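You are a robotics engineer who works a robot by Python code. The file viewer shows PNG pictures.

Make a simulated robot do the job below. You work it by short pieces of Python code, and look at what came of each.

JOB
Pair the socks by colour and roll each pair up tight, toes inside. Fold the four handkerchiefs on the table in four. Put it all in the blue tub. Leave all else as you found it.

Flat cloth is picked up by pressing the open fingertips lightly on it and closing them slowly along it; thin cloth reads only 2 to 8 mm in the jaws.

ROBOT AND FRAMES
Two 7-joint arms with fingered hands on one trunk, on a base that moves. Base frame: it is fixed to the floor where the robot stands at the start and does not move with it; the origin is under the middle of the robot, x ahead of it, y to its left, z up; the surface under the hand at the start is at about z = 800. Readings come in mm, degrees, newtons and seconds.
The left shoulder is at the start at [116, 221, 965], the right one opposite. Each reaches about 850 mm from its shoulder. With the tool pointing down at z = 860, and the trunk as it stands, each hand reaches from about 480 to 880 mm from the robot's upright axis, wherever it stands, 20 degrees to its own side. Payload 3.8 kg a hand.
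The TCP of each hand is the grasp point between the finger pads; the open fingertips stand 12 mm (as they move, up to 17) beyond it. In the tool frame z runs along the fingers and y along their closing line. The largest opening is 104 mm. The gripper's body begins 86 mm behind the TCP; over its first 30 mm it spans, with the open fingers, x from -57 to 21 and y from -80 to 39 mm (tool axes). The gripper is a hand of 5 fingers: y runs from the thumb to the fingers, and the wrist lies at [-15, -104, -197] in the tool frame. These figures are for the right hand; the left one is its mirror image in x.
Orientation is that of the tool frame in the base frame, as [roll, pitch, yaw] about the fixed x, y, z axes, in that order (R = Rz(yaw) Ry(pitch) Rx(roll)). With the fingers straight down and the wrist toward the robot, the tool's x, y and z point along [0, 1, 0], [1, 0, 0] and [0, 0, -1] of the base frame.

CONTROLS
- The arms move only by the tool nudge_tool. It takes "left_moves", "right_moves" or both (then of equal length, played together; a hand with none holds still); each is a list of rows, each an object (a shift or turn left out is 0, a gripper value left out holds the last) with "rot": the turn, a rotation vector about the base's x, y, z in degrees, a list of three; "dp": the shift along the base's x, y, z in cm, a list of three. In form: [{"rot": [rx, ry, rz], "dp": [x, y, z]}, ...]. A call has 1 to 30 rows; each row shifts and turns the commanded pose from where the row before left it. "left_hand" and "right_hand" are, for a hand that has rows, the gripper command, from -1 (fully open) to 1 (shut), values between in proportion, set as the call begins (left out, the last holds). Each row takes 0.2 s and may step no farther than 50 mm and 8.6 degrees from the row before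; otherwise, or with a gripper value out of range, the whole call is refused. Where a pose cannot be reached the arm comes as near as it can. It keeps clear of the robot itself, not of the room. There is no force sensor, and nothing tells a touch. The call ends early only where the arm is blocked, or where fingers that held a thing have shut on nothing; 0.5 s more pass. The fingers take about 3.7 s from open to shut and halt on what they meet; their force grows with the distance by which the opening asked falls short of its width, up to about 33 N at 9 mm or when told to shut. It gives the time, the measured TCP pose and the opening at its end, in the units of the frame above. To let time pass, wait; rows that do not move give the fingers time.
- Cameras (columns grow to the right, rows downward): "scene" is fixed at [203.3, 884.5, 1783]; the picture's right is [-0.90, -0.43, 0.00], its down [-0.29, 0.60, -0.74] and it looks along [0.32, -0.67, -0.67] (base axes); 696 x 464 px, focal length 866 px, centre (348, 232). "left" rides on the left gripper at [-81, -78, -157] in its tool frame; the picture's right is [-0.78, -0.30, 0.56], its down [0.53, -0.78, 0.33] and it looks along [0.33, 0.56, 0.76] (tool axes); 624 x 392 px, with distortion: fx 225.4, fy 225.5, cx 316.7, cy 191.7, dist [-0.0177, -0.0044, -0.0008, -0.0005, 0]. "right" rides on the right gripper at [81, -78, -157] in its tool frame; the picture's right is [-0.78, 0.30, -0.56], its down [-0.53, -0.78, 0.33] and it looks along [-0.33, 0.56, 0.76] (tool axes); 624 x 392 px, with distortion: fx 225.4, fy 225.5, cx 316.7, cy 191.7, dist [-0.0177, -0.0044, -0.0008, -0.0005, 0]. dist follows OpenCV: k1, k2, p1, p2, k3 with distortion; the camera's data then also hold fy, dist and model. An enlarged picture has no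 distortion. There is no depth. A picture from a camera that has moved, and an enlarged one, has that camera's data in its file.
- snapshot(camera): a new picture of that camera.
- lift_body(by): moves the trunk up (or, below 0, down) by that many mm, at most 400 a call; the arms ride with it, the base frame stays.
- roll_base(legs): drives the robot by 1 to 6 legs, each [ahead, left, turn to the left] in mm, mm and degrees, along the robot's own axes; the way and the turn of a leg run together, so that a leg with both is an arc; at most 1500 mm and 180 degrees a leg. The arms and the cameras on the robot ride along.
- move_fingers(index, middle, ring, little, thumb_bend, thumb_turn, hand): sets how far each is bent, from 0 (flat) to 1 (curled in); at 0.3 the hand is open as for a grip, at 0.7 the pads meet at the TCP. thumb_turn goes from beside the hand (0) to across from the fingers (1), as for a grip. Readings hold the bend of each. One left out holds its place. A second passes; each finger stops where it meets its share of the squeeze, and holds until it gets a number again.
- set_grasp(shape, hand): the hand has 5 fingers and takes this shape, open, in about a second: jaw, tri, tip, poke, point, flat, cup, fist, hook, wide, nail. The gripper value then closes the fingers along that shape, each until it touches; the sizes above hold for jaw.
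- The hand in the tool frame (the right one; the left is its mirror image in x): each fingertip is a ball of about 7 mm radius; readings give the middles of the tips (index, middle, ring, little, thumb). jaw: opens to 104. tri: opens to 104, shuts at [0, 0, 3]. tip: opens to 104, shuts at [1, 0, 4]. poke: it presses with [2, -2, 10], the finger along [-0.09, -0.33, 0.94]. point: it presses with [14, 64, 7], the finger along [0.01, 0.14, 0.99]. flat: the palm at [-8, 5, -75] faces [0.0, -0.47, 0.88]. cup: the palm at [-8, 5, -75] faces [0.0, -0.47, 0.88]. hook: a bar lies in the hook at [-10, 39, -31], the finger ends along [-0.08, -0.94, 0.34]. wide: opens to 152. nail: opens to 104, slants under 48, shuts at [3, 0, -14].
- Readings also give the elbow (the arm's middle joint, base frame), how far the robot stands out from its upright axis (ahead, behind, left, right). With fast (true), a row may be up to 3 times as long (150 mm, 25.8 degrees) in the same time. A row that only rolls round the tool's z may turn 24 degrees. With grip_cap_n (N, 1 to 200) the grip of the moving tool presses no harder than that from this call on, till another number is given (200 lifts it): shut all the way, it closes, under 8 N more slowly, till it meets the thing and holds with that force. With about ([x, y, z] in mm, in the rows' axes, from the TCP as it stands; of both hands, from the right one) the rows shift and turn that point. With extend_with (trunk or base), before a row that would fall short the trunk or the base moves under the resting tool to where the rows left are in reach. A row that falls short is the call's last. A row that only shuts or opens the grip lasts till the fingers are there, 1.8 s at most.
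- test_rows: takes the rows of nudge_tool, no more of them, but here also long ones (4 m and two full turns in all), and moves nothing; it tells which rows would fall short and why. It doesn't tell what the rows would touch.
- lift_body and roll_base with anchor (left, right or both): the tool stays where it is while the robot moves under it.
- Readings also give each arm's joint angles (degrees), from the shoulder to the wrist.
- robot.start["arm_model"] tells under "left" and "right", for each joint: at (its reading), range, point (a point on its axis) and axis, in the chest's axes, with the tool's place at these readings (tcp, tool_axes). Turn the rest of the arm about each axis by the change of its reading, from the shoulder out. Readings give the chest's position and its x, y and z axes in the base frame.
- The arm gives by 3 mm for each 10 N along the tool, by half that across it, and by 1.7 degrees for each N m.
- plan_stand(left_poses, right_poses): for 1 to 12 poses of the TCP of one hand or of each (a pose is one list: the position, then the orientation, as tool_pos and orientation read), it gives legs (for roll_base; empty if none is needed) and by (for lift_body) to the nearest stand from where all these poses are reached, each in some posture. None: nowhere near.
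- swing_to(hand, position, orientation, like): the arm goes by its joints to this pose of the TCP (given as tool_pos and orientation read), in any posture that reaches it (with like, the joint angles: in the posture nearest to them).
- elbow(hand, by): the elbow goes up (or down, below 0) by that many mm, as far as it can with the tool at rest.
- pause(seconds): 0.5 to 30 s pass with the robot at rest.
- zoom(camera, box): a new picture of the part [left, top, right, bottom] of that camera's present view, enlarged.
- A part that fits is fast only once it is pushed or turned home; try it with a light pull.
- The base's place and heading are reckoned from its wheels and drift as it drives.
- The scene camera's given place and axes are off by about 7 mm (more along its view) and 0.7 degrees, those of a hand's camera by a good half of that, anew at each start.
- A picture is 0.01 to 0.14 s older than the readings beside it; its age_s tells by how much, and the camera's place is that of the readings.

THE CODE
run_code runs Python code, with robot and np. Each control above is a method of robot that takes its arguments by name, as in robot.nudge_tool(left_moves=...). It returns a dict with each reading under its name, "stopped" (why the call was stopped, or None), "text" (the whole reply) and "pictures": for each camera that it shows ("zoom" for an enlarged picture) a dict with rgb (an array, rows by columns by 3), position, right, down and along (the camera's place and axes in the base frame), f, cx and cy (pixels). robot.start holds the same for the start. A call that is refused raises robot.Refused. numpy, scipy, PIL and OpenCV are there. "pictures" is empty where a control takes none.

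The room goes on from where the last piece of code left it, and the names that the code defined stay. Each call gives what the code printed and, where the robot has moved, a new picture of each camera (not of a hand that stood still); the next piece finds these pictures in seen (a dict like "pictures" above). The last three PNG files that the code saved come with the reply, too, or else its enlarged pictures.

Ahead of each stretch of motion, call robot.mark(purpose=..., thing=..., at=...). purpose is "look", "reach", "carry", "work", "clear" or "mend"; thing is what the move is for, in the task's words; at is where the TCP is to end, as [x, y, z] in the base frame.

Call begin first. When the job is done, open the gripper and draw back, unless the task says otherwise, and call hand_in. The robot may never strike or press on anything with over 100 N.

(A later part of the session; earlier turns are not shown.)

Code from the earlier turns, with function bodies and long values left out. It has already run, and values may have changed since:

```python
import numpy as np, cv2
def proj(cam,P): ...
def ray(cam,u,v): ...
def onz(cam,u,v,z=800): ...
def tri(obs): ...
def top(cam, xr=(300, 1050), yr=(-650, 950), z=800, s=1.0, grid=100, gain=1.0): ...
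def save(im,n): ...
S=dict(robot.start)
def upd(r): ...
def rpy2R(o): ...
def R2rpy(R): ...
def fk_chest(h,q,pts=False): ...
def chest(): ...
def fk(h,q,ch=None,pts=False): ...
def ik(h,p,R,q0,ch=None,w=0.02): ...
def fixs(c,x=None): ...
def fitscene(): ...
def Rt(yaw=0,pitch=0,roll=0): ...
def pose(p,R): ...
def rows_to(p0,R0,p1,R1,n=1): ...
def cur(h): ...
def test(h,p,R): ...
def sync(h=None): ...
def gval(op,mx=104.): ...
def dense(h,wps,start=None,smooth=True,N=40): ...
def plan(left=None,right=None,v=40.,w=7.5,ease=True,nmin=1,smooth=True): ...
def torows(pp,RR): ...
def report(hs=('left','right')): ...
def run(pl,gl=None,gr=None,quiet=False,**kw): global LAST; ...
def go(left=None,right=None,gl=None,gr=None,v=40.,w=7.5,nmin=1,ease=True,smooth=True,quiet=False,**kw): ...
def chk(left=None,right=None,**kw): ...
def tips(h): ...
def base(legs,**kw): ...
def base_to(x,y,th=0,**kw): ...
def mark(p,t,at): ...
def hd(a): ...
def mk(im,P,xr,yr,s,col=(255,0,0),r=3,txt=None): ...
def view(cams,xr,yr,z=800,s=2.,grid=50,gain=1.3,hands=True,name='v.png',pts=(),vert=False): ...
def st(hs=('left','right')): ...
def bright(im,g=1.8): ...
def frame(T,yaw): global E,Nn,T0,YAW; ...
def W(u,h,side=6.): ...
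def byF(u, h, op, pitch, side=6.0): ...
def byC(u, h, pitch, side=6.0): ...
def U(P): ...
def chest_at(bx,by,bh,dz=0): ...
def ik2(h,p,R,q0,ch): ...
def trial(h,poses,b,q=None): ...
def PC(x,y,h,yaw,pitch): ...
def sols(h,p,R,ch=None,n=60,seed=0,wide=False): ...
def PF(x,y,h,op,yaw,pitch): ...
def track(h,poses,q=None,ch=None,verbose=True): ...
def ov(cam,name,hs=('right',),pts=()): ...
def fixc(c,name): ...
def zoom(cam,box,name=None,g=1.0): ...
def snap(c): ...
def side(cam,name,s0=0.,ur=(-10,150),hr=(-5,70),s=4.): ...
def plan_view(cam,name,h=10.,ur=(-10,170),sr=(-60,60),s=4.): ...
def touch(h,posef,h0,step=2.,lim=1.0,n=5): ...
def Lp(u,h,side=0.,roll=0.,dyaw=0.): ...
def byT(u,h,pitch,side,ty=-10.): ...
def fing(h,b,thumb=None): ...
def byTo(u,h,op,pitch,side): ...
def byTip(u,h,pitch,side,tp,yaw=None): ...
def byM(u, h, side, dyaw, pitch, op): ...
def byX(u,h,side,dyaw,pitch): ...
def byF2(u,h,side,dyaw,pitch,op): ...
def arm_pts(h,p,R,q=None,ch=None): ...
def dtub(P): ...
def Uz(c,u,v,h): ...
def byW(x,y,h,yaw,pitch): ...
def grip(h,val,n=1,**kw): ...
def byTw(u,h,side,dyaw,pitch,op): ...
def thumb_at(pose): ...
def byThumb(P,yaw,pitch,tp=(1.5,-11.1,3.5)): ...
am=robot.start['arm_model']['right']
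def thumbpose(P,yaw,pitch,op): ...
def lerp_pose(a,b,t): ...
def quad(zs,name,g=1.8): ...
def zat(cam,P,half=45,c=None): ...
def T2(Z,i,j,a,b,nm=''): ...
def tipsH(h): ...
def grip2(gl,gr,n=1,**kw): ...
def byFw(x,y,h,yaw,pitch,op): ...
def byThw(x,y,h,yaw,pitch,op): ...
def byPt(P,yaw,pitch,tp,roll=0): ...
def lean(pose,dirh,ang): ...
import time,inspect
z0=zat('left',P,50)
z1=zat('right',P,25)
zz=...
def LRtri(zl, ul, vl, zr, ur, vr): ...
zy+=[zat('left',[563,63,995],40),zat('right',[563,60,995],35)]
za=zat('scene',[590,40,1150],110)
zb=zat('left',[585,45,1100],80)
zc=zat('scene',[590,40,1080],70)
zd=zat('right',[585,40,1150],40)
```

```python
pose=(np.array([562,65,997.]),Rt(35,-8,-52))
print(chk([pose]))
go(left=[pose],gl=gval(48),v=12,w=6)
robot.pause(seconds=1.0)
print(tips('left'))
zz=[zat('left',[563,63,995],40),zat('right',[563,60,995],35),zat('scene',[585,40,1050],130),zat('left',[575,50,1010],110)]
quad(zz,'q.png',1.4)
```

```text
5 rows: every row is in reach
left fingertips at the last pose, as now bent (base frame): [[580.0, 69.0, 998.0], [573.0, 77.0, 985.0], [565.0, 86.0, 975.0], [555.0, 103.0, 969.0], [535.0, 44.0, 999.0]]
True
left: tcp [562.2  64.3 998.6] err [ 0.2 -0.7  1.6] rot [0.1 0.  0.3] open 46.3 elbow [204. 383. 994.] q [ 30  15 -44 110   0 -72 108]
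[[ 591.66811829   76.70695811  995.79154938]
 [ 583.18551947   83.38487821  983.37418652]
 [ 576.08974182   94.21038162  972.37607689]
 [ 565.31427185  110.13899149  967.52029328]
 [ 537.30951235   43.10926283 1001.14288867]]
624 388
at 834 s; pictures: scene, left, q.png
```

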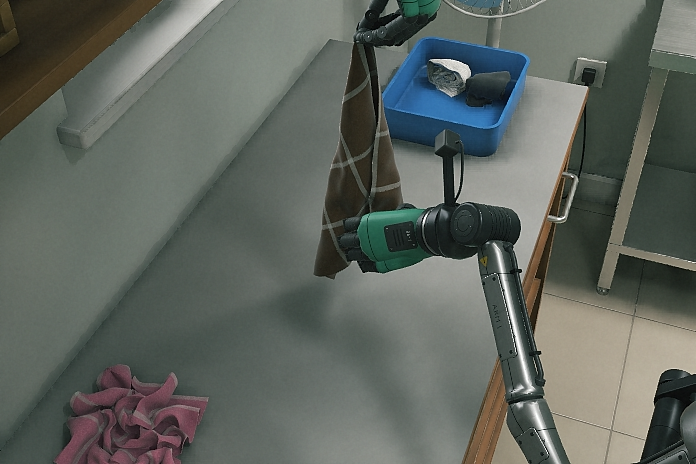

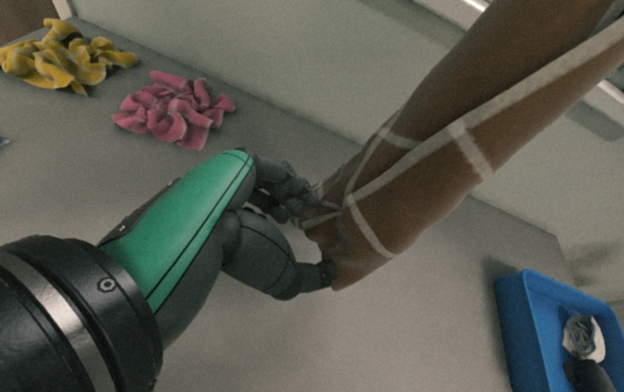

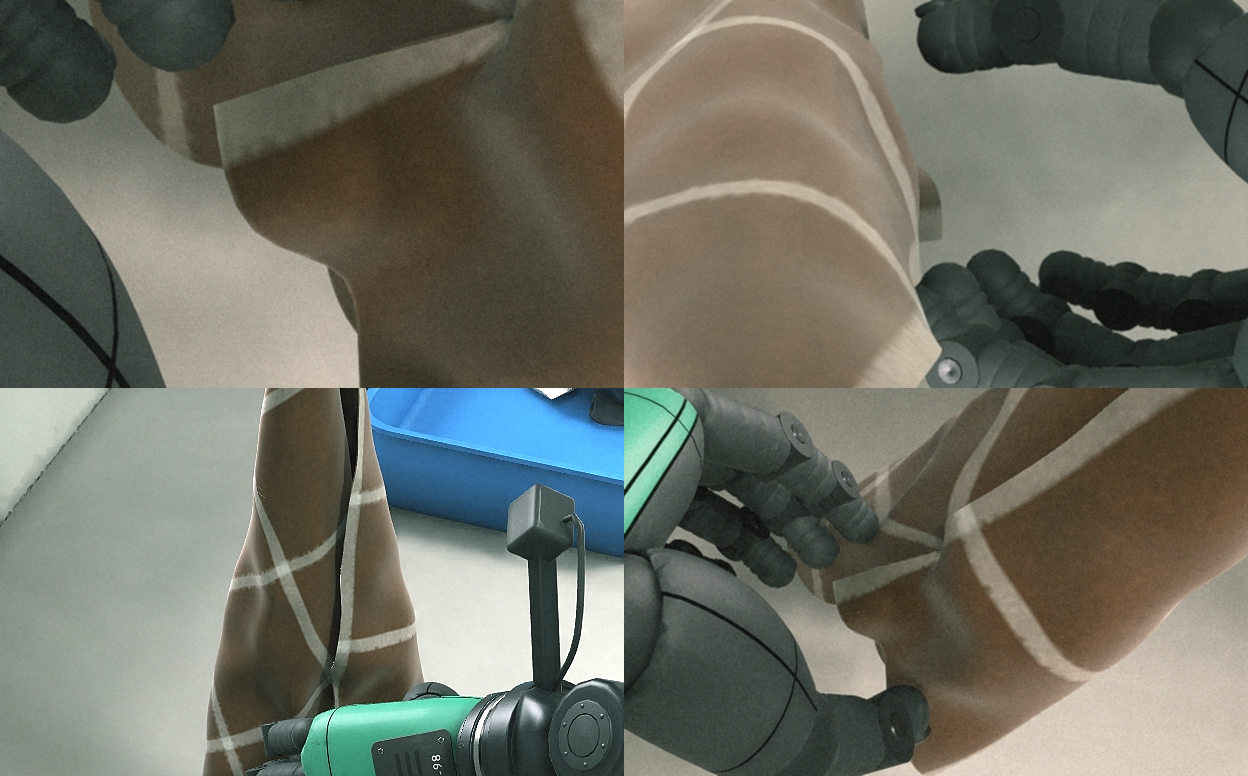

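```python
print(LRtri(zz[0],214,105,zz[1],942-624,239))
print(LRtri(zz[0],224,170,zz[1],940-624,207))
time.sleep(2)
zy=[zat('left',[563,63,1005],45),zat('right',[563,60,995],35),zat('scene',[575,55,1030],35),zat('left',[575,55,1030],20)]
quad(zy,'q.png',1.8)
P,R=cur('left')
t=LRtri(zz[0],214,105,zz[1],942-624,239)[0]; print(R.T@(t-P)); print(np.round((tips('left')-P)@R))
```

```text
(array([572.57871681,  76.51558564, 989.81989971]), [np.float64(1.4517384373857458), np.float64(1.4517384373857272)])
(array([566.94356538,  72.21552231, 987.1034101 ]), [np.float64(1.5309819703879493), np.float64(1.5309819703880057)])
624 388
[ 7.58662848 16.6019002   0.92110497]
[[ -6.  31.   5.]
 [ 11.  30.   4.]
 [ 27.  32.   1.]
 [ 43.  33. -11.]
 [ -0. -33.   3.]]
at 834 s; pictures: q.png
```

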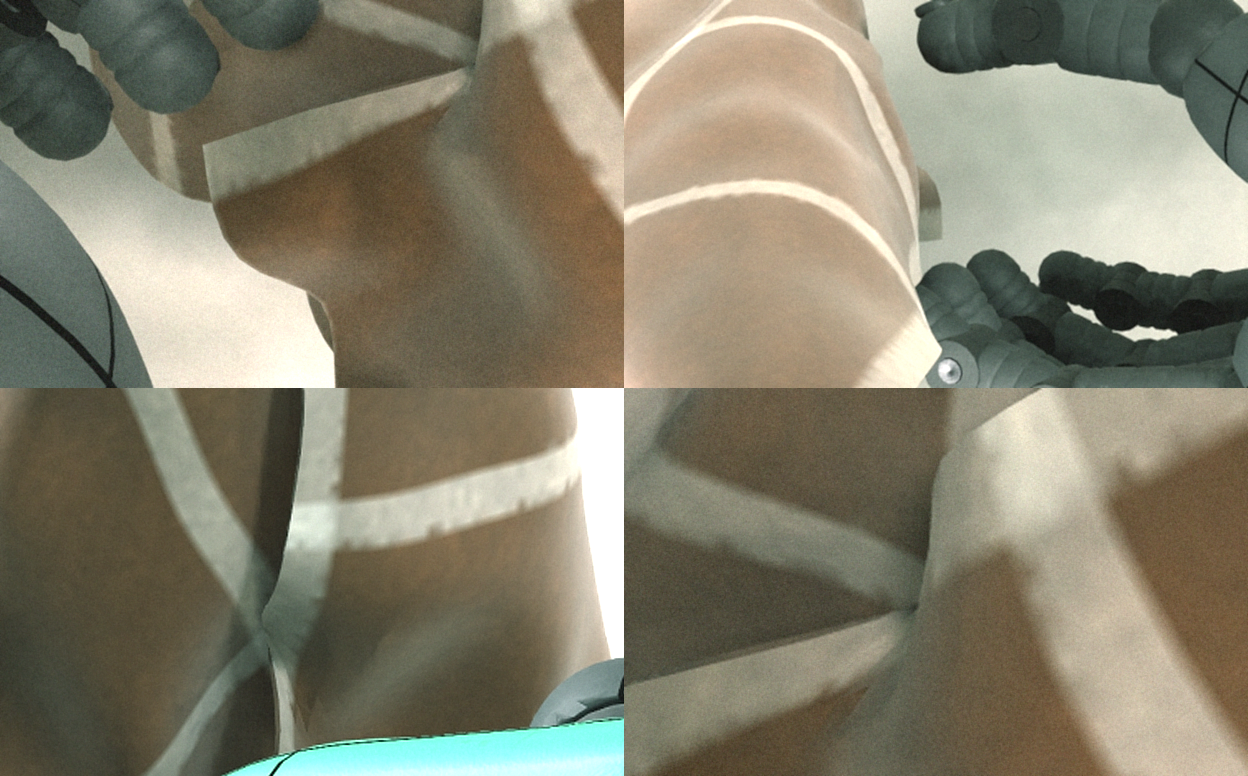

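```python
d=np.array([np.sin(np.radians(35)),-np.cos(np.radians(35)),0])*0.2
rows=[{'dp':list(d)}]*3+[{'dp':[0,0,0]}]*7
r=robot.nudge_tool(left_moves=rows,left_hand=1,grip_cap_n=15); upd(r); sync()
report(['left'])
zy=[zat('left',[563,63,1000],45),zat('right',[563,60,995],35),zat('scene',[575,55,1030],70),zat('left',[575,55,1010],100)]
quad(zy,'q.png',1.8)
```

```text
left: tcp [565.2  59.6 998.3] err [0. 0. 0.] rot [0. 0. 0.] open 0.0 elbow [207. 379. 995.] q [ 31  14 -44 109   0 -72 108]
624 388
at 837 s; pictures: scene, left, q.png
```

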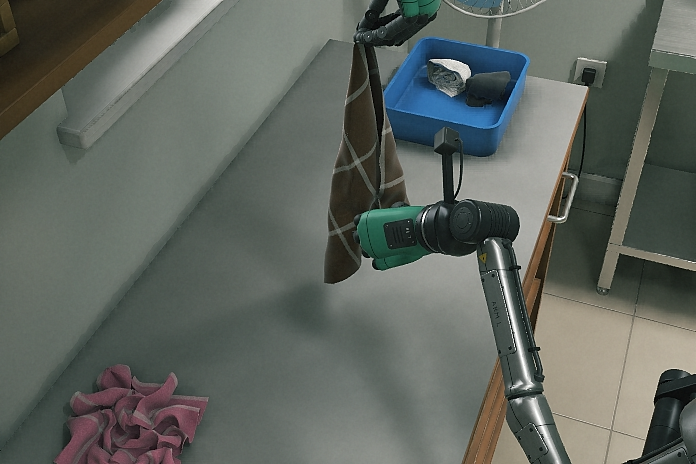

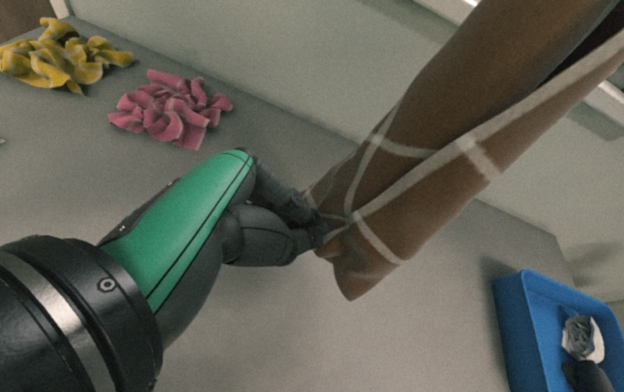

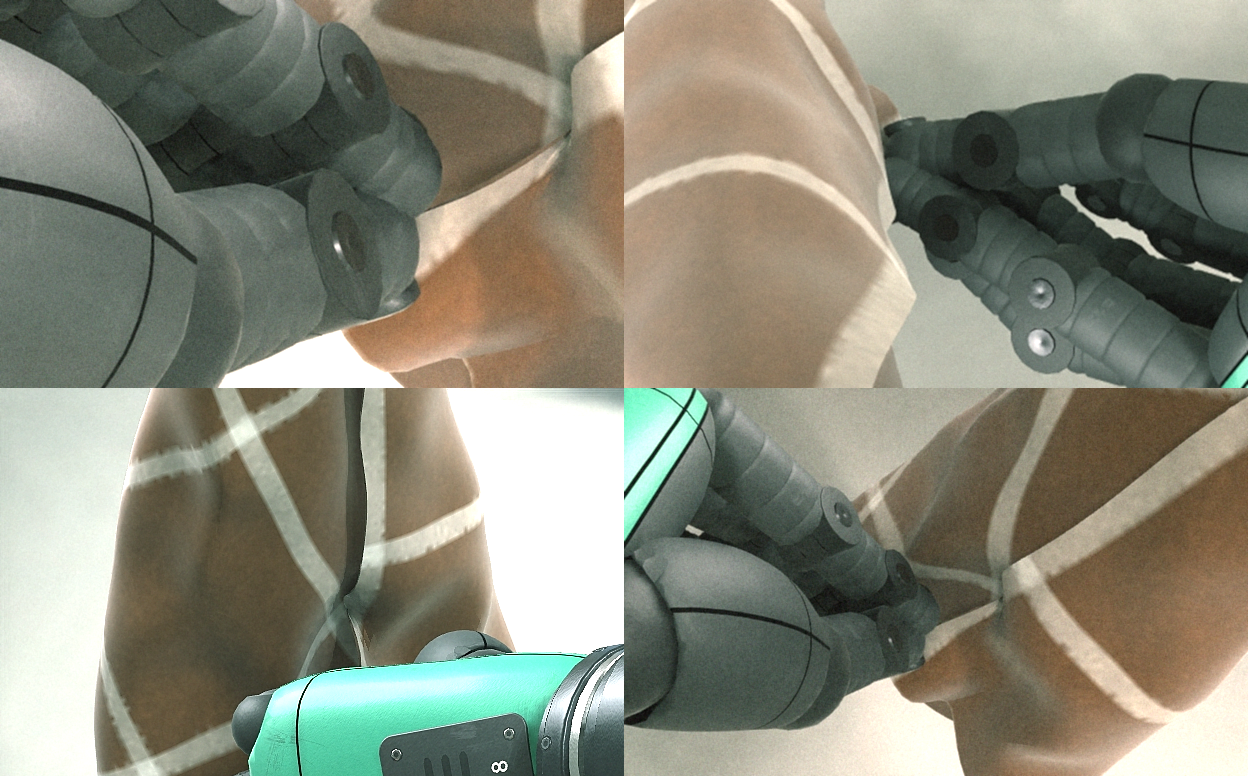

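```python
mark('work','spread the brown handkerchief',[555,100,1010])
go(left=[(np.array([555,100,1010.]),Rt(30,-8,-52))],v=15)
zy=[zat('left',[555,90,1010],60),zat('right',[563,80,1005],50),zat('scene',[575,70,1030],80),zat('left',[575,75,1020],120)]
quad(zy,'q.png',1.8)
```

```text
left: tcp [ 554.8  100.3 1010. ] err [-0.2  0.3  0. ] rot [-0.1 -0.  -0.1] open 0.0 elbow [ 196.  427. 1003.] q [ 30  23 -40 116  11 -69 102]
624 388
at 840 s; pictures: scene, left, q.png
```

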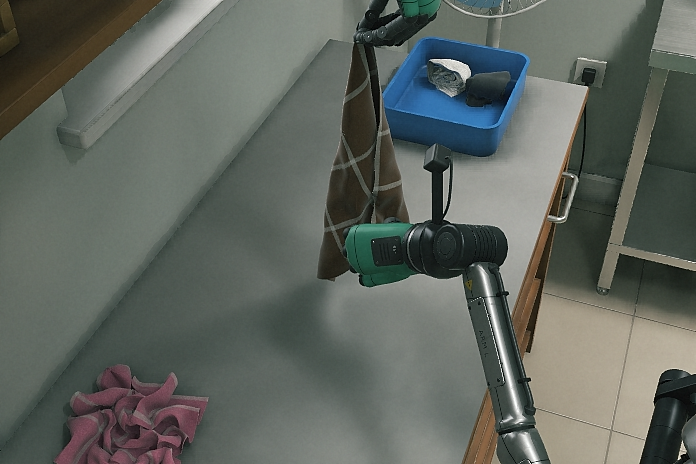

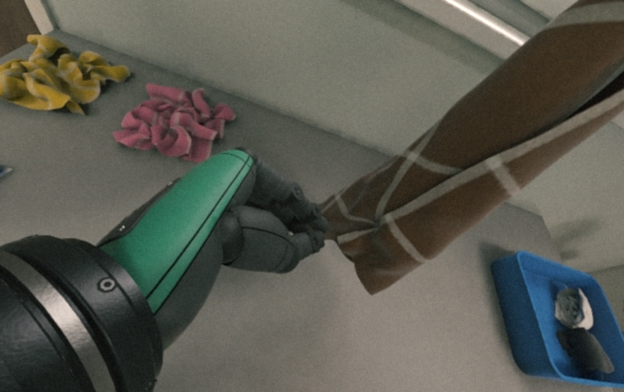

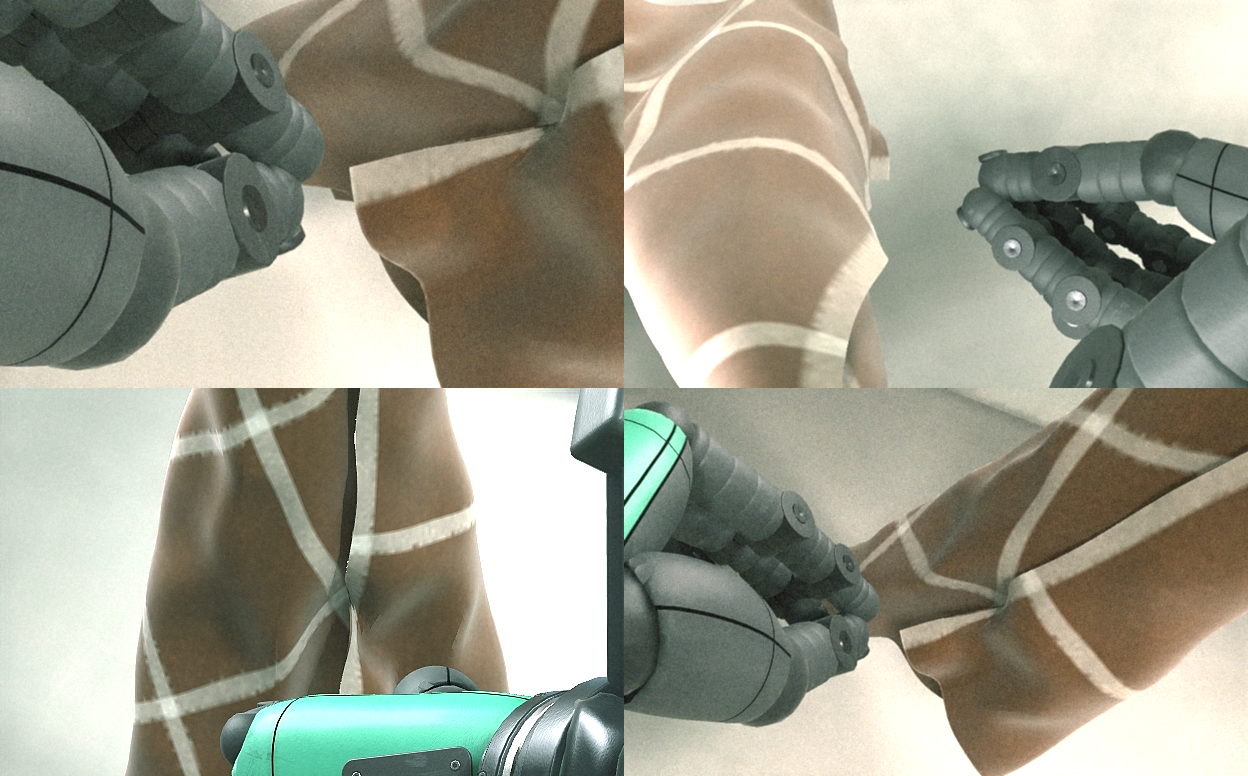

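```python
A=zat('left',[580,60,1020],60); B=zat('scene',[585,55,1020],55); C=zat('right',[575,60,1020],40); D=zat('scene',[595,30,1190],70)
quad([A,B,C,D],'q.png',2.0)
print(A['position'],C['position'])
```

```text
624 388
[ 470.66382  133.7653  1180.32981] [ 548.45954  -65.13161 1430.62827]
at 840 s; pictures: q.png
```

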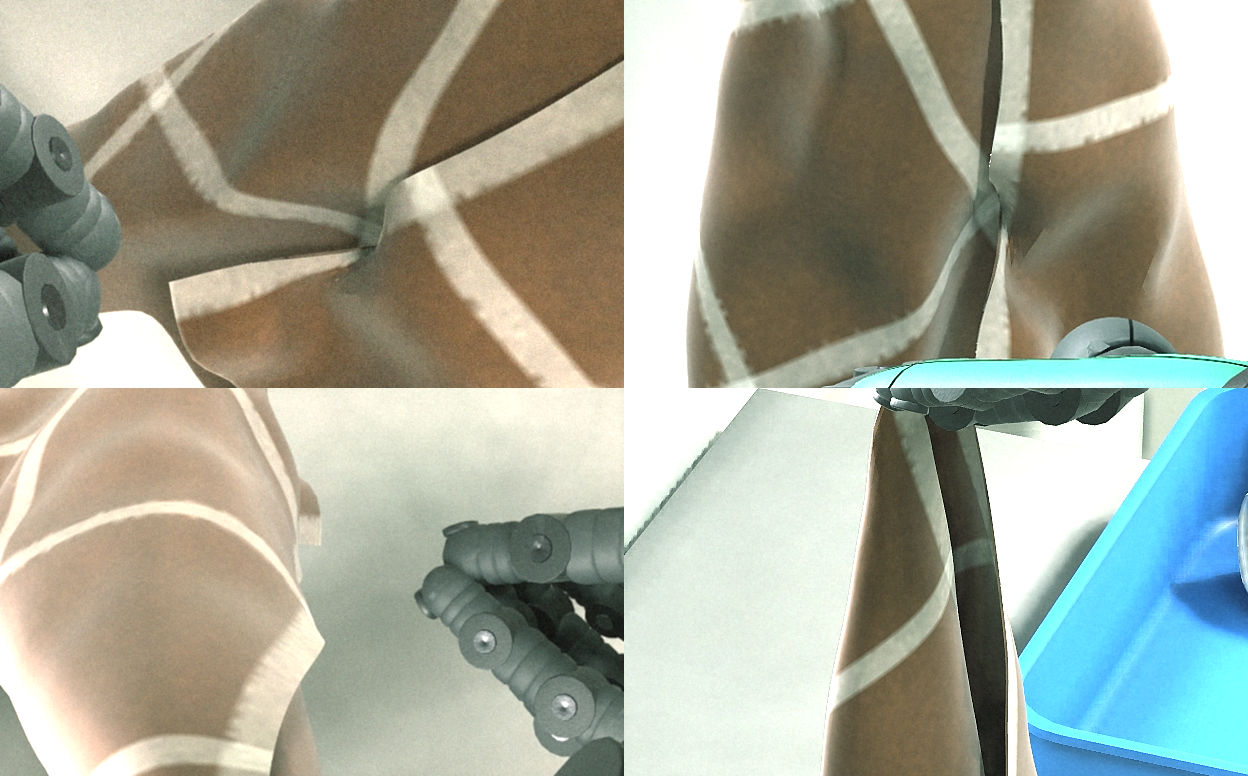

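```python
c3=LRtri(A,408,176,C,298,122); print('c3',c3)
tp=LRtri(A,169,283,C,321,544-388); print('tip',tp)
print(proj(B,c3[0]), (991-624,138))
ob=np.array([991-624,138])-proj(B,c3[0]); print(ob)
def LS(ul,vl,us,vs):
    sl=A['f']/z0['f']
    return tri([(A,ul+12*sl,vl+2*sl),(B,us-624-ob[0],vs-ob[1])])
print('snag',LS(376,247,1003,218))
print('cross near snag',LS(372,215,986,207))
print('kink',LS(225,198,925,322))
print('cross far',LS(160,88,745,385))
print('mid stripe',LS(300,212,958,258))
print('edge',LS(260,263,985,310))
```

```text
c3 (array([ 570.3309827 ,   50.2657061 , 1042.75310521]), [np.float64(5.396545325122953), np.float64(5.396545325122859)])
tip (array([571.12408716,  71.51961685, 990.3270733 ]), [np.float64(1.1842246761037831), np.float64(1.1842246761038842)])
[426.47177073 158.93111041] (367, 138)
[-59.47177073 -20.93111041]
snag (array([ 569.93267533,   48.41011928, 1022.8151898 ]), [np.float64(3.2355357253328085), np.float64(3.235535725332917)])
cross near snag (array([ 571.85846374,   52.90502661, 1028.65497443]), [np.float64(3.16473743742006), np.float64(3.164737437419945)])
kink (array([ 578.29507585,   70.26959772, 1006.91513402]), [np.float64(3.114973160476871), np.float64(3.1149731604768625)])
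cross far (array([616.51406336,  79.44829917, 980.75935338]), [np.float64(2.371998847247198), np.float64(2.3719988472469407)])
mid stripe (array([ 574.71554963,   60.34645097, 1018.17209092]), [np.float64(2.5554842714415633), np.float64(2.5554842714417547)])
edge (array([ 568.20086447,   61.52669453, 1006.96140675]), [np.float64(3.0217333239414033), np.float64(3.021733323941281)])
at 840 s; pictures: none, as the robot has not moved
```

```python
s=snap('scene')
for z in (820,830,840): print(onz(s,326,279,z))
Pr,Rr=cur('right'); print(Pr,Rr)
Rp=[(np.array([615,35,1232.]),Rr),(np.array([620,-70,1195.]),Rr),(np.array([622,-170,1115.]),Rr),(np.array([622,-250,1020.]),Rr),(np.array([622,-290,965.]),Rr)]
Pl,Rl=cur('left')
Lp=[(np.array([545,115,1010.]),Rt(25,-8,-45)),(np.array([550,110,1005.]),Rt(18,-6,-35)),(np.array([565,80,990.]),Rt(10,-4,-22)),(np.array([580,30,960.]),Rt(3,-2,-10)),(np.array([590,-10,930.]),Rt(0,0,0))]
print(chk(Lp,Rp))
```

```text
[669.6227169   34.67059646 820.        ]
[664.88441332  43.41967195 830.        ]
[660.14610974  52.16874743 840.        ]
[ 598.    30.  1268.5] [[ 0.03137053 -0.74384149  0.66761945]
 [-0.99822655  0.01049384  0.05859723]
 [-0.05059294 -0.66827369 -0.74219312]]
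14 rows: every row is in reach
left fingertips at the last pose, as now bent (base frame): [[594.0, -17.0, 926.0], [593.0, 1.0, 926.0], [594.0, 17.0, 930.0], [595.0, 32.0, 942.0], [585.0, -9.0, 928.0]]
right fingertips at the last pose, as now bent (base frame): [[621.0, -295.0, 959.0], [623.0, -279.0, 962.0], [621.0, -262.0, 968.0], [610.0, -248.0, 975.0], [627.0, -289.0, 965.0]]
True
at 840 s; pictures: scene
```

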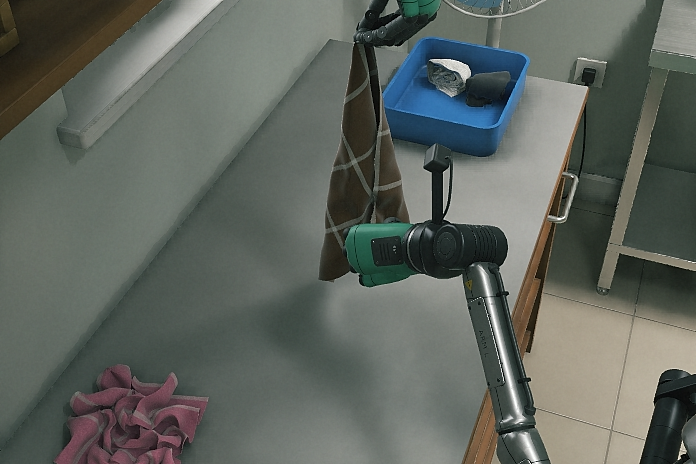

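```python
mark('mend','lay the brown handkerchief down so its snagged corner can be taken',[622,-250,1020])
go(left=Lp[:3]+[(np.array([575,40,965.]),Rt(3,-2,-10))],right=Rp[:4],gl=gval(45),v=30)
zy=[zat('left',[610,-50,830],150),zat('right',[610,-50,830],150),zat('scene',[620,-70,840],160),zat('left',[600,-60,840],70)]
quad(zy,'q.png',1.6)
```

```text
left: tcp [575.4  39.9 965.4] err [ 0.4 -0.1  0.4] rot [-0.2 -0.   0.4] open 44.9 elbow [ 298.  350. 1081.] q [ 57   9 -59  86  24 -83  65]
right: tcp [ 621.8 -249.  1020.6] err [-0.2  1.   0.6] rot [0.2 0.2 0.2] open 0.0 elbow [ 250. -332. 1226.] q [  88   54  -82   74   88  -87 -162]
624 388
at 844 s; pictures: scene, right, left, q.png
```

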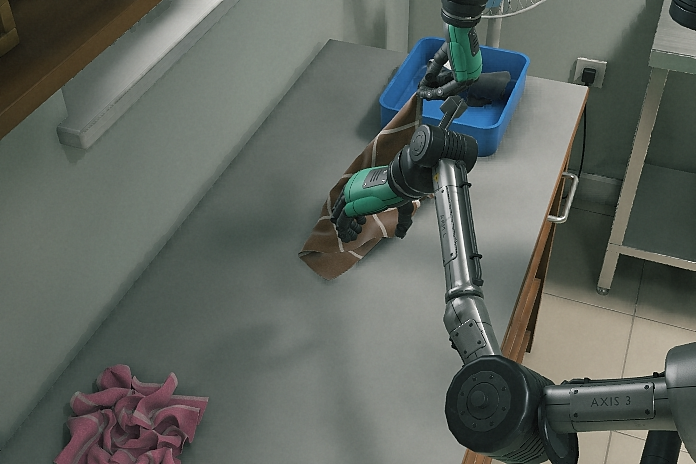

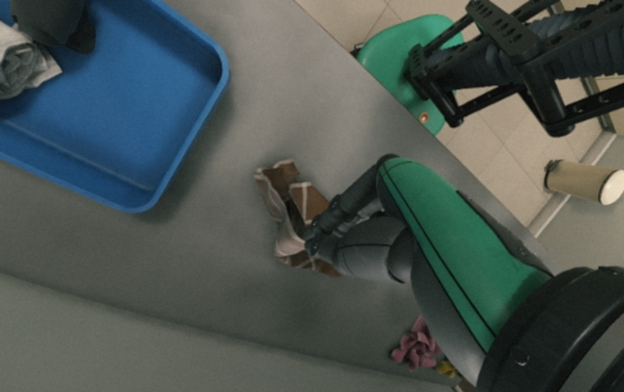

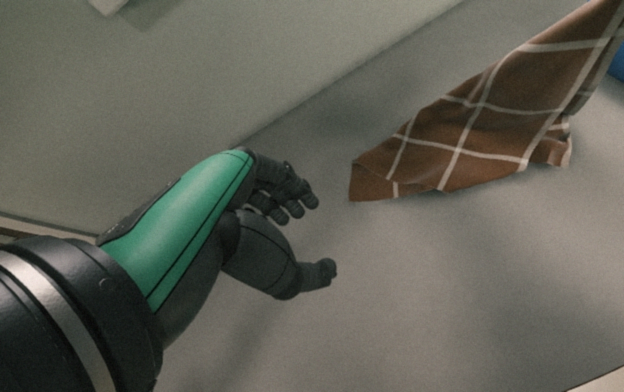

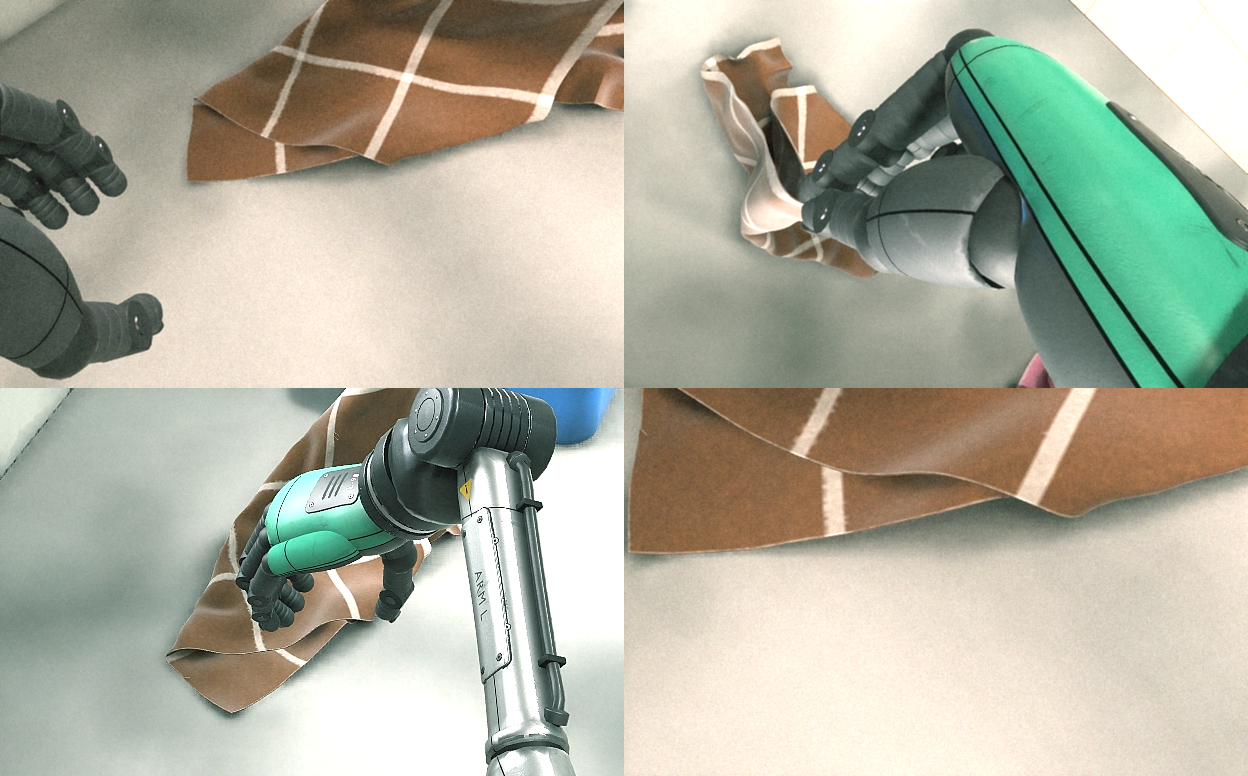

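```python
zl=zoom('left',[470,70,620,190]); zr=zoom('right',[235,140,355,235])
def Z(z): return z if 'rgb' in z else z['pictures']['zoom']
zl=Z(zl); zr=Z(zr)
print(zl['rgb'].shape,zr['rgb'].shape)
P=onz(snap('left'),545,150,815); print(P)
za=zat('left',P,70); zb=zat('right',P,70); zc=zat('left',P+np.array([20,-30,60]),130); zd=zat('right',P+np.array([30,-30,50]),90)
quad([za,zb,zc,zd],'q.png',1.6)
```

```text
(388, 624, 3) (388, 624, 3)
[ 613.50263557 -229.76675389  815.        ]
624 388
at 844 s; pictures: q.png
```

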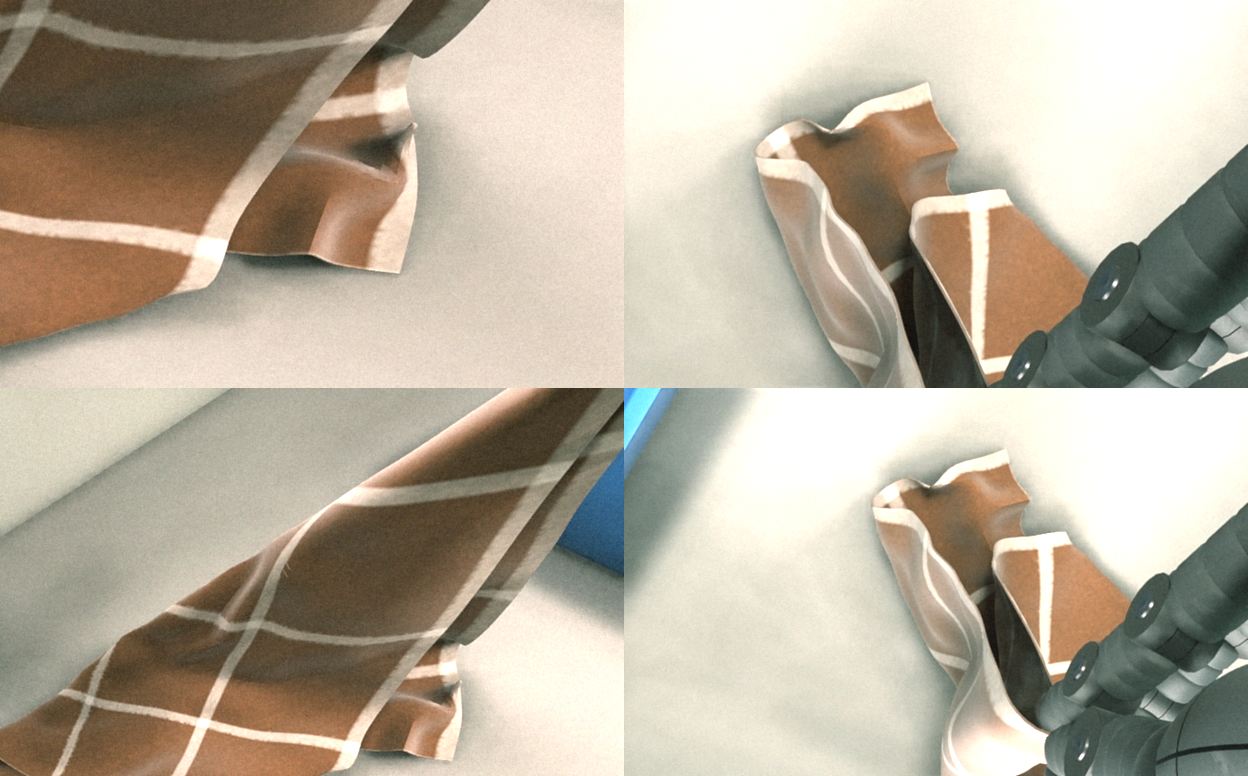

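```python
def LR(zl,ul,vl,zr,ur,vr):
    r=LRtri(zl,ul,vl,zr,ur,vr); return np.round(r[0]),np.round(r[1][0],1)
print('B tip',LR(za,400,273,zb,304,83))
print('ruffle peak',LR(za,312,255,zb,334,149))
print('kink',LR(za,416,125,zb,208,131))
print('c3',LR(za,407,95,zb,170,124))
print('top fold end',LR(za,212,287,zb,381,190))
print('top cross',LR(za,208,250,zb,354,201))
print(onz(za,400,273,800),onz(zb,304,83,800),onz(za,400,273,810),onz(zb,304,83,810))
P=onz(za,400,273,803)
z1_=zat('left',P+[15,0,0],35); z2_=zat('right',P+[15,0,0],35); z3_=zat('left',P+[20,0,0],60); z4_=zat('scene',P+[20,0,0],60)
quad([z1_,z2_,z3_,z4_],'q.png',1.4)
```

```text
B tip (array([ 586., -248.,  795.]), np.float64(0.1))
ruffle peak (array([ 598., -226.,  809.]), np.float64(0.9))
kink (array([ 621., -270.,  812.]), np.float64(0.3))
c3 (array([ 631., -281.,  805.]), np.float64(2.5))
top fold end (array([ 600., -200.,  810.]), np.float64(0.7))
top cross (array([ 611., -206.,  810.]), np.float64(0.1))
[ 586.23931709 -243.44944216  800.        ] [ 582.42239709 -256.65510506  800.        ] [ 583.82642364 -236.75396675  810.        ] [ 582.18046105 -258.95722625  810.        ]
624 388
at 844 s; pictures: q.png
```

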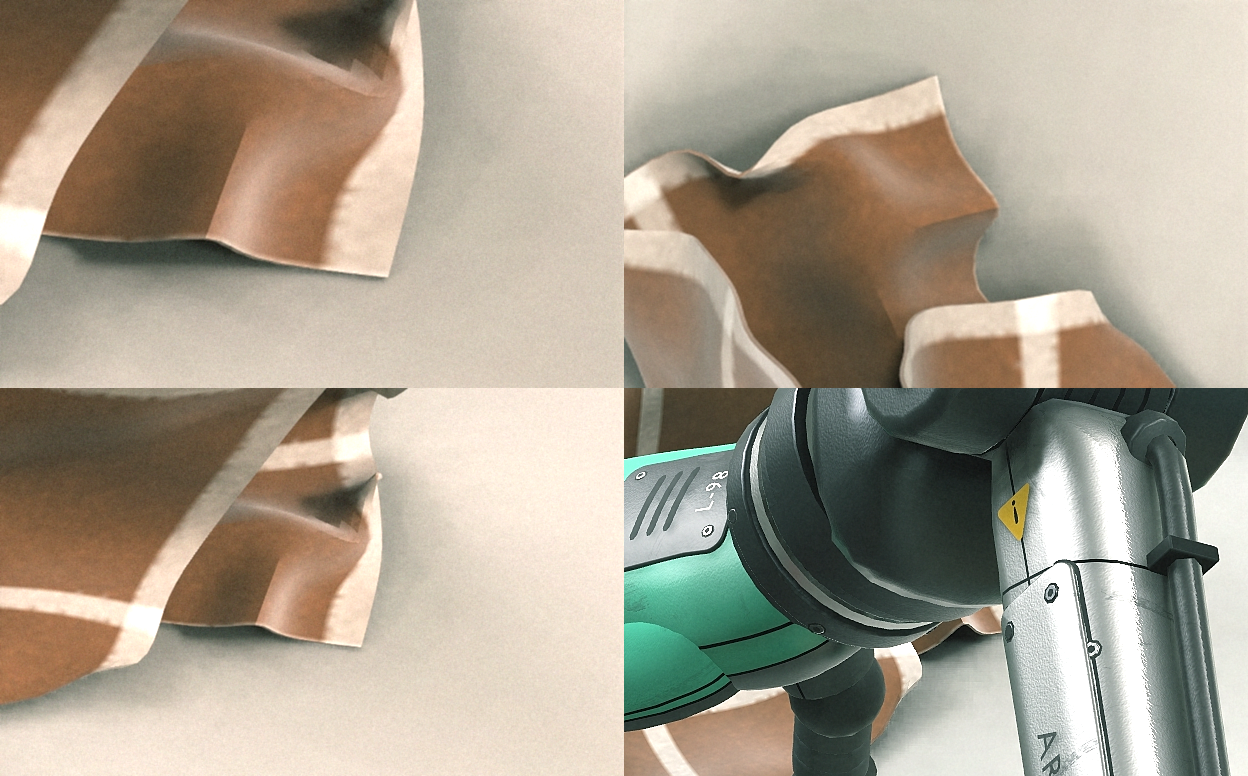

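```python
Pr,Rr=cur('right')
Lp=[(np.array([540,-80,930.]),Rt(-45,0,18)),(np.array([520,-215,885.]),Rt(-90,0,40))]
Rp=[(np.array([622,-255,1055.]),Rr),(np.array([622,-262,1095.]),Rr)]
print(chk(Lp,Rp))
print(chk(Lp+[(np.array([600,-260,830.]),Rt(-90,0,45))],Rp+[Rp[-1]]))
print(trial('left',Lp+[(np.array([600,-260,830.]),Rt(-90,0,45))],[27.7,109.5,0.1]))
```

```text
16 rows: left hand would fall short: row 16 (row 16: the arm would meet the robot's body; short by 4.0 mm and 1.0 degrees; the last pose is in reach with the trunk moved by -50.0 mm; with extend_with the robot looks for a place from which the rows are in reach)
left fingertips at the last pose, as now bent (base frame): [[518.0, -245.0, 878.0], [531.0, -245.0, 889.0], [542.0, -245.0, 903.0], [546.0, -247.0, 922.0], [522.0, -184.0, 883.0]]
right fingertips at the last pose, as now bent (base frame): [[621.0, -266.0, 1090.0], [623.0, -250.0, 1093.0], [621.0, -234.0, 1098.0], [610.0, -220.0, 1106.0], [627.0, -260.0, 1095.0]]
False
18 rows: left hand would fall short: row 15, 16, 17, 18 (row 15: joint 2 at its end (1 is at the shoulder); short by 11.0 mm and 3.0 degrees; no clear posture reaches the last pose from here; it does with the base 0.0 mm ahead and -100.0 to the left and the trunk moved by -150.0; with extend_with the robot looks for a place from which the rows are in reach)
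left fingertips at the last pose, as now bent (base frame): [[599.0, -290.0, 823.0], [611.0, -290.0, 835.0], [620.0, -290.0, 850.0], [622.0, -292.0, 869.0], [602.0, -229.0, 828.0]]
right fingertips at the last pose, as now bent (base frame): [[621.0, -266.0, 1090.0], [623.0, -250.0, 1093.0], [621.0, -234.0, 1098.0], [610.0, -219.0, 1106.0], [627.0, -260.0, 1095.0]]
False
[27.7, 109.5, 0.1]
   e0 q[ 70  32 -67  31] el[ 320  270 1133]
   e4 q[ 48  30 -34 -12] el[ 280  192 1114]
   e81 q[ 36  20 -14 -12] el[ 269  192 1097]
None
at 844 s; pictures: scene
```

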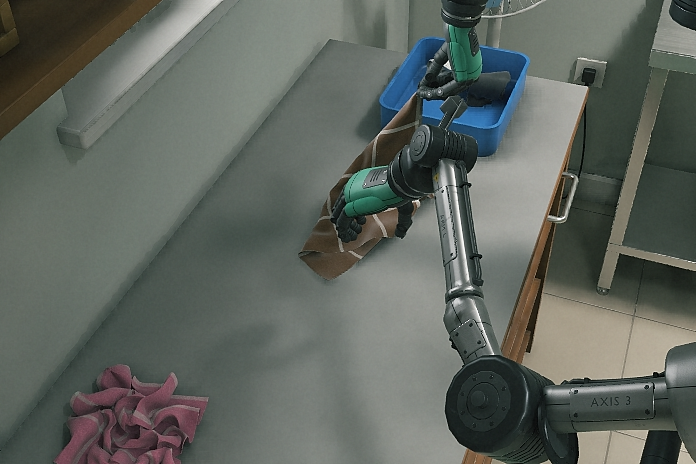

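```python
from scipy.spatial.transform import Rotation as Rot
def P6(p): return list(map(float,p[0]))+list(map(float,Rot.from_matrix(p[1]).as_euler('xyz',degrees=True)))
LL=[(np.array([600,-260,830.]),Rt(-90,0,45)),(np.array([400,-40,1130.]),Rt(-86,0,-10)),(np.array([385,-150,960.]),Rt(-86,0,-10)),(np.array([372,30,812.]),Rt(-86,25,-10))]
RR=[(np.array([622,-262,1095.]),Rr),(np.array([690,-20,1130.]),Rt(94,-20,-10)),(np.array([675,-130,960.]),Rt(94,-20,-10)),(np.array([660,50,812.]),Rt(94,-30,-10))]
r=robot.plan_stand(left_poses=[P6(p) for p in LL],right_poses=[P6(p) for p in RR]); print(r['text'])
print(S.keys())
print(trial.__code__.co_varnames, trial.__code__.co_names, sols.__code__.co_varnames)
for b in ([-100,-60,0],[-60,-60,0],[-140,-60,0]):
    trial('left',Lp+LL,b); trial('right',RR,b)
```

```text
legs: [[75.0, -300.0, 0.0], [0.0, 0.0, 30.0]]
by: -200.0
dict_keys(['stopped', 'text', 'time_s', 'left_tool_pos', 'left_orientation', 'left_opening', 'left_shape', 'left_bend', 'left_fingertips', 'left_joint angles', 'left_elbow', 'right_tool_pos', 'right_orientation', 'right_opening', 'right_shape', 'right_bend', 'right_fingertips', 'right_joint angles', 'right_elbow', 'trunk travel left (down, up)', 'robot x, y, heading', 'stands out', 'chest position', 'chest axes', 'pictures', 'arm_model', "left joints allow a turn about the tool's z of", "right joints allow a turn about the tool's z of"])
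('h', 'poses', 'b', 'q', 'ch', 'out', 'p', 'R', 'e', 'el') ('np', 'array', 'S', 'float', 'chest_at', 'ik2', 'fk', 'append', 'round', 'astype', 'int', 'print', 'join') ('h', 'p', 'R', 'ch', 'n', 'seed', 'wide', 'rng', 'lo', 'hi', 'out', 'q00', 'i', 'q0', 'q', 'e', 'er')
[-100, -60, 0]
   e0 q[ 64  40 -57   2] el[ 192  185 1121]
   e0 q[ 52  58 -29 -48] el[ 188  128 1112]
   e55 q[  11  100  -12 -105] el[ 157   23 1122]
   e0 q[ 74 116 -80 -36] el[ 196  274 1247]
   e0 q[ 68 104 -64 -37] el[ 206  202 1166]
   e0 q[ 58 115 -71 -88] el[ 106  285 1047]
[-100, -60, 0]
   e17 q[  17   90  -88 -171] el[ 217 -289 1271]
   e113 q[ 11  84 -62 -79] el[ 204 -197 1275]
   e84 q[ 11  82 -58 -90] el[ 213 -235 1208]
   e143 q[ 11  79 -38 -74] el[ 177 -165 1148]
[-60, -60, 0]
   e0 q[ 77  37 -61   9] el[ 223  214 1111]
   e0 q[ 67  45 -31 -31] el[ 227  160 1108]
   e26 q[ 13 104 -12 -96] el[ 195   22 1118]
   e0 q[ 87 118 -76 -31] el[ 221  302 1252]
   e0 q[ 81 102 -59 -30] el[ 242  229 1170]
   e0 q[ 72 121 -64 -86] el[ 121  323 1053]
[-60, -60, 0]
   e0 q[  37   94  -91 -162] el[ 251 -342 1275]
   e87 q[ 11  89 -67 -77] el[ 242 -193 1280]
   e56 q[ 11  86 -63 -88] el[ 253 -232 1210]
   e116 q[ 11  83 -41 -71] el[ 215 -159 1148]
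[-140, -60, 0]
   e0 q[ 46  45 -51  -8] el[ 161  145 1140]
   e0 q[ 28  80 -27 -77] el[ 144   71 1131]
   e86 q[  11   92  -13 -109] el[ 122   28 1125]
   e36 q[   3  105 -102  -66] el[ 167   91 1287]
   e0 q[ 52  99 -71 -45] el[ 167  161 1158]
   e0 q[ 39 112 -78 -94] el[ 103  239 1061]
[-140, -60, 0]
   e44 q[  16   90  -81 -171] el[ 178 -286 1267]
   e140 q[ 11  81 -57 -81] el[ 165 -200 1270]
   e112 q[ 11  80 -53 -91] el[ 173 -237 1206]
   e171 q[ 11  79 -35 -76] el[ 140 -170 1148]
at 844 s; pictures: scene
```

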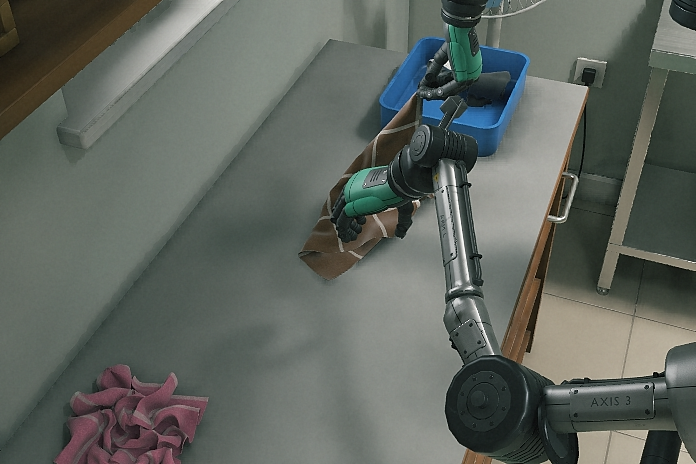

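```python
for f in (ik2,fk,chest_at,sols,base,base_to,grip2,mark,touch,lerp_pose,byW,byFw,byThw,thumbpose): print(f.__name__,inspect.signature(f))
print(S['chest position'],S['chest axes'],S['stands out'],S['trunk travel left (down, up)'])
print(chest_at([27.7,109.5,0.1]))
am=robot.start['arm_model']
for h in ('left','right'):
    print(h,type(am[h]), am[h].keys() if hasattr(am[h],'keys') else '')
print(am['left'])
import dis,io
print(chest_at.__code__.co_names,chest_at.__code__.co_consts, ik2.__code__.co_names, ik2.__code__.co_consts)
```

```text
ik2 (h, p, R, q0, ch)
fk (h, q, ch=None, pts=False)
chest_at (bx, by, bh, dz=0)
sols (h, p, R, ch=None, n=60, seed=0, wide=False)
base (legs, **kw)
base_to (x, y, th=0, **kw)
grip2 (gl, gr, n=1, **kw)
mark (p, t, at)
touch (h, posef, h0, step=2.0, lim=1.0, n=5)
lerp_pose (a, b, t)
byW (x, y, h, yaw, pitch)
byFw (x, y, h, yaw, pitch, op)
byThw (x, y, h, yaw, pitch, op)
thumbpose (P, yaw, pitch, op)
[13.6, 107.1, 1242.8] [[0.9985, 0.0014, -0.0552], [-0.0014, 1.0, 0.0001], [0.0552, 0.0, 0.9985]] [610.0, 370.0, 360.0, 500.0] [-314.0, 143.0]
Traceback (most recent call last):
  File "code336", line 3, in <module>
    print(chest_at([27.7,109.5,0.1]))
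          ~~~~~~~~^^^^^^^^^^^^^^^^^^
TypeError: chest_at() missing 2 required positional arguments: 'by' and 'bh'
at 844 s; pictures: none, as the robot has not moved
```

```python
print(chest_at(27.7,109.5,0.1))
am=robot.start['arm_model']
print(am['left'])
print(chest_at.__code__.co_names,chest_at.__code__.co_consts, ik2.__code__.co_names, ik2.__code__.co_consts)
t=time.time(); print(ik2('left',*LL[0],np.array(S['left_joint angles'],float),chest_at(0,-150,30,-150))); print(time.time()-t)
print(fk('left',np.array(S['left_joint angles'],float),pts=True))
```

```text
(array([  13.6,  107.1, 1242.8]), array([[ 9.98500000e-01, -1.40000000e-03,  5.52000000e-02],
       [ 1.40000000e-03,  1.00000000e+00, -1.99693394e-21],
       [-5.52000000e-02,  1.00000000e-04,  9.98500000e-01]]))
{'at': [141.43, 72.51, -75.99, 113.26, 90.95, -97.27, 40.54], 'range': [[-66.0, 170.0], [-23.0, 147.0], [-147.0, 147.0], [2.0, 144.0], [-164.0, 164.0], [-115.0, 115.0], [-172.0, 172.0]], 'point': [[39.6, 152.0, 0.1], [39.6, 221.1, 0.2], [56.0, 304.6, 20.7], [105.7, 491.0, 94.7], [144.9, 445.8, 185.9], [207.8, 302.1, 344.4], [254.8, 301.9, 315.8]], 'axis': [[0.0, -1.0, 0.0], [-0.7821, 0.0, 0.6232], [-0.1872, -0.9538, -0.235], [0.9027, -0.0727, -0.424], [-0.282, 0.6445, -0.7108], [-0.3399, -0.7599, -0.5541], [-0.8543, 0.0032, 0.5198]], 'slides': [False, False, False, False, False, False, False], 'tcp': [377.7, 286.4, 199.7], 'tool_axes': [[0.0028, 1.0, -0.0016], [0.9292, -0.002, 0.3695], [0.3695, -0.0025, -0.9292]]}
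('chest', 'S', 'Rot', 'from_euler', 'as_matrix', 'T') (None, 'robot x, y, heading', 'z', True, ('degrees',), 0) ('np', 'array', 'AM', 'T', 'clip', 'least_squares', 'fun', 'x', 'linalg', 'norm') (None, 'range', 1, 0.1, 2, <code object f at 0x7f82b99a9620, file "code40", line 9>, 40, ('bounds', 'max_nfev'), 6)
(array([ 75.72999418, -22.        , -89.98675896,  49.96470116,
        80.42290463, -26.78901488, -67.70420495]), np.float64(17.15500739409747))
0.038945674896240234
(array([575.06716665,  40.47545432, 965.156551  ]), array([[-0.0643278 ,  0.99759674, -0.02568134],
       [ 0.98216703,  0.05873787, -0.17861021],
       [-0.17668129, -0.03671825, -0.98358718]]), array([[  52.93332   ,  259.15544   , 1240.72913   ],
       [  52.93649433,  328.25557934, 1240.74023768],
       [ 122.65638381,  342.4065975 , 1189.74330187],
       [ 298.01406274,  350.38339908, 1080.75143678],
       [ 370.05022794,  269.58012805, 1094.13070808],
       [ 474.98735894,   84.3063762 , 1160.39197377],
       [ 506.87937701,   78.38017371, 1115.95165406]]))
at 844 s; pictures: none, as the robot has not moved
```

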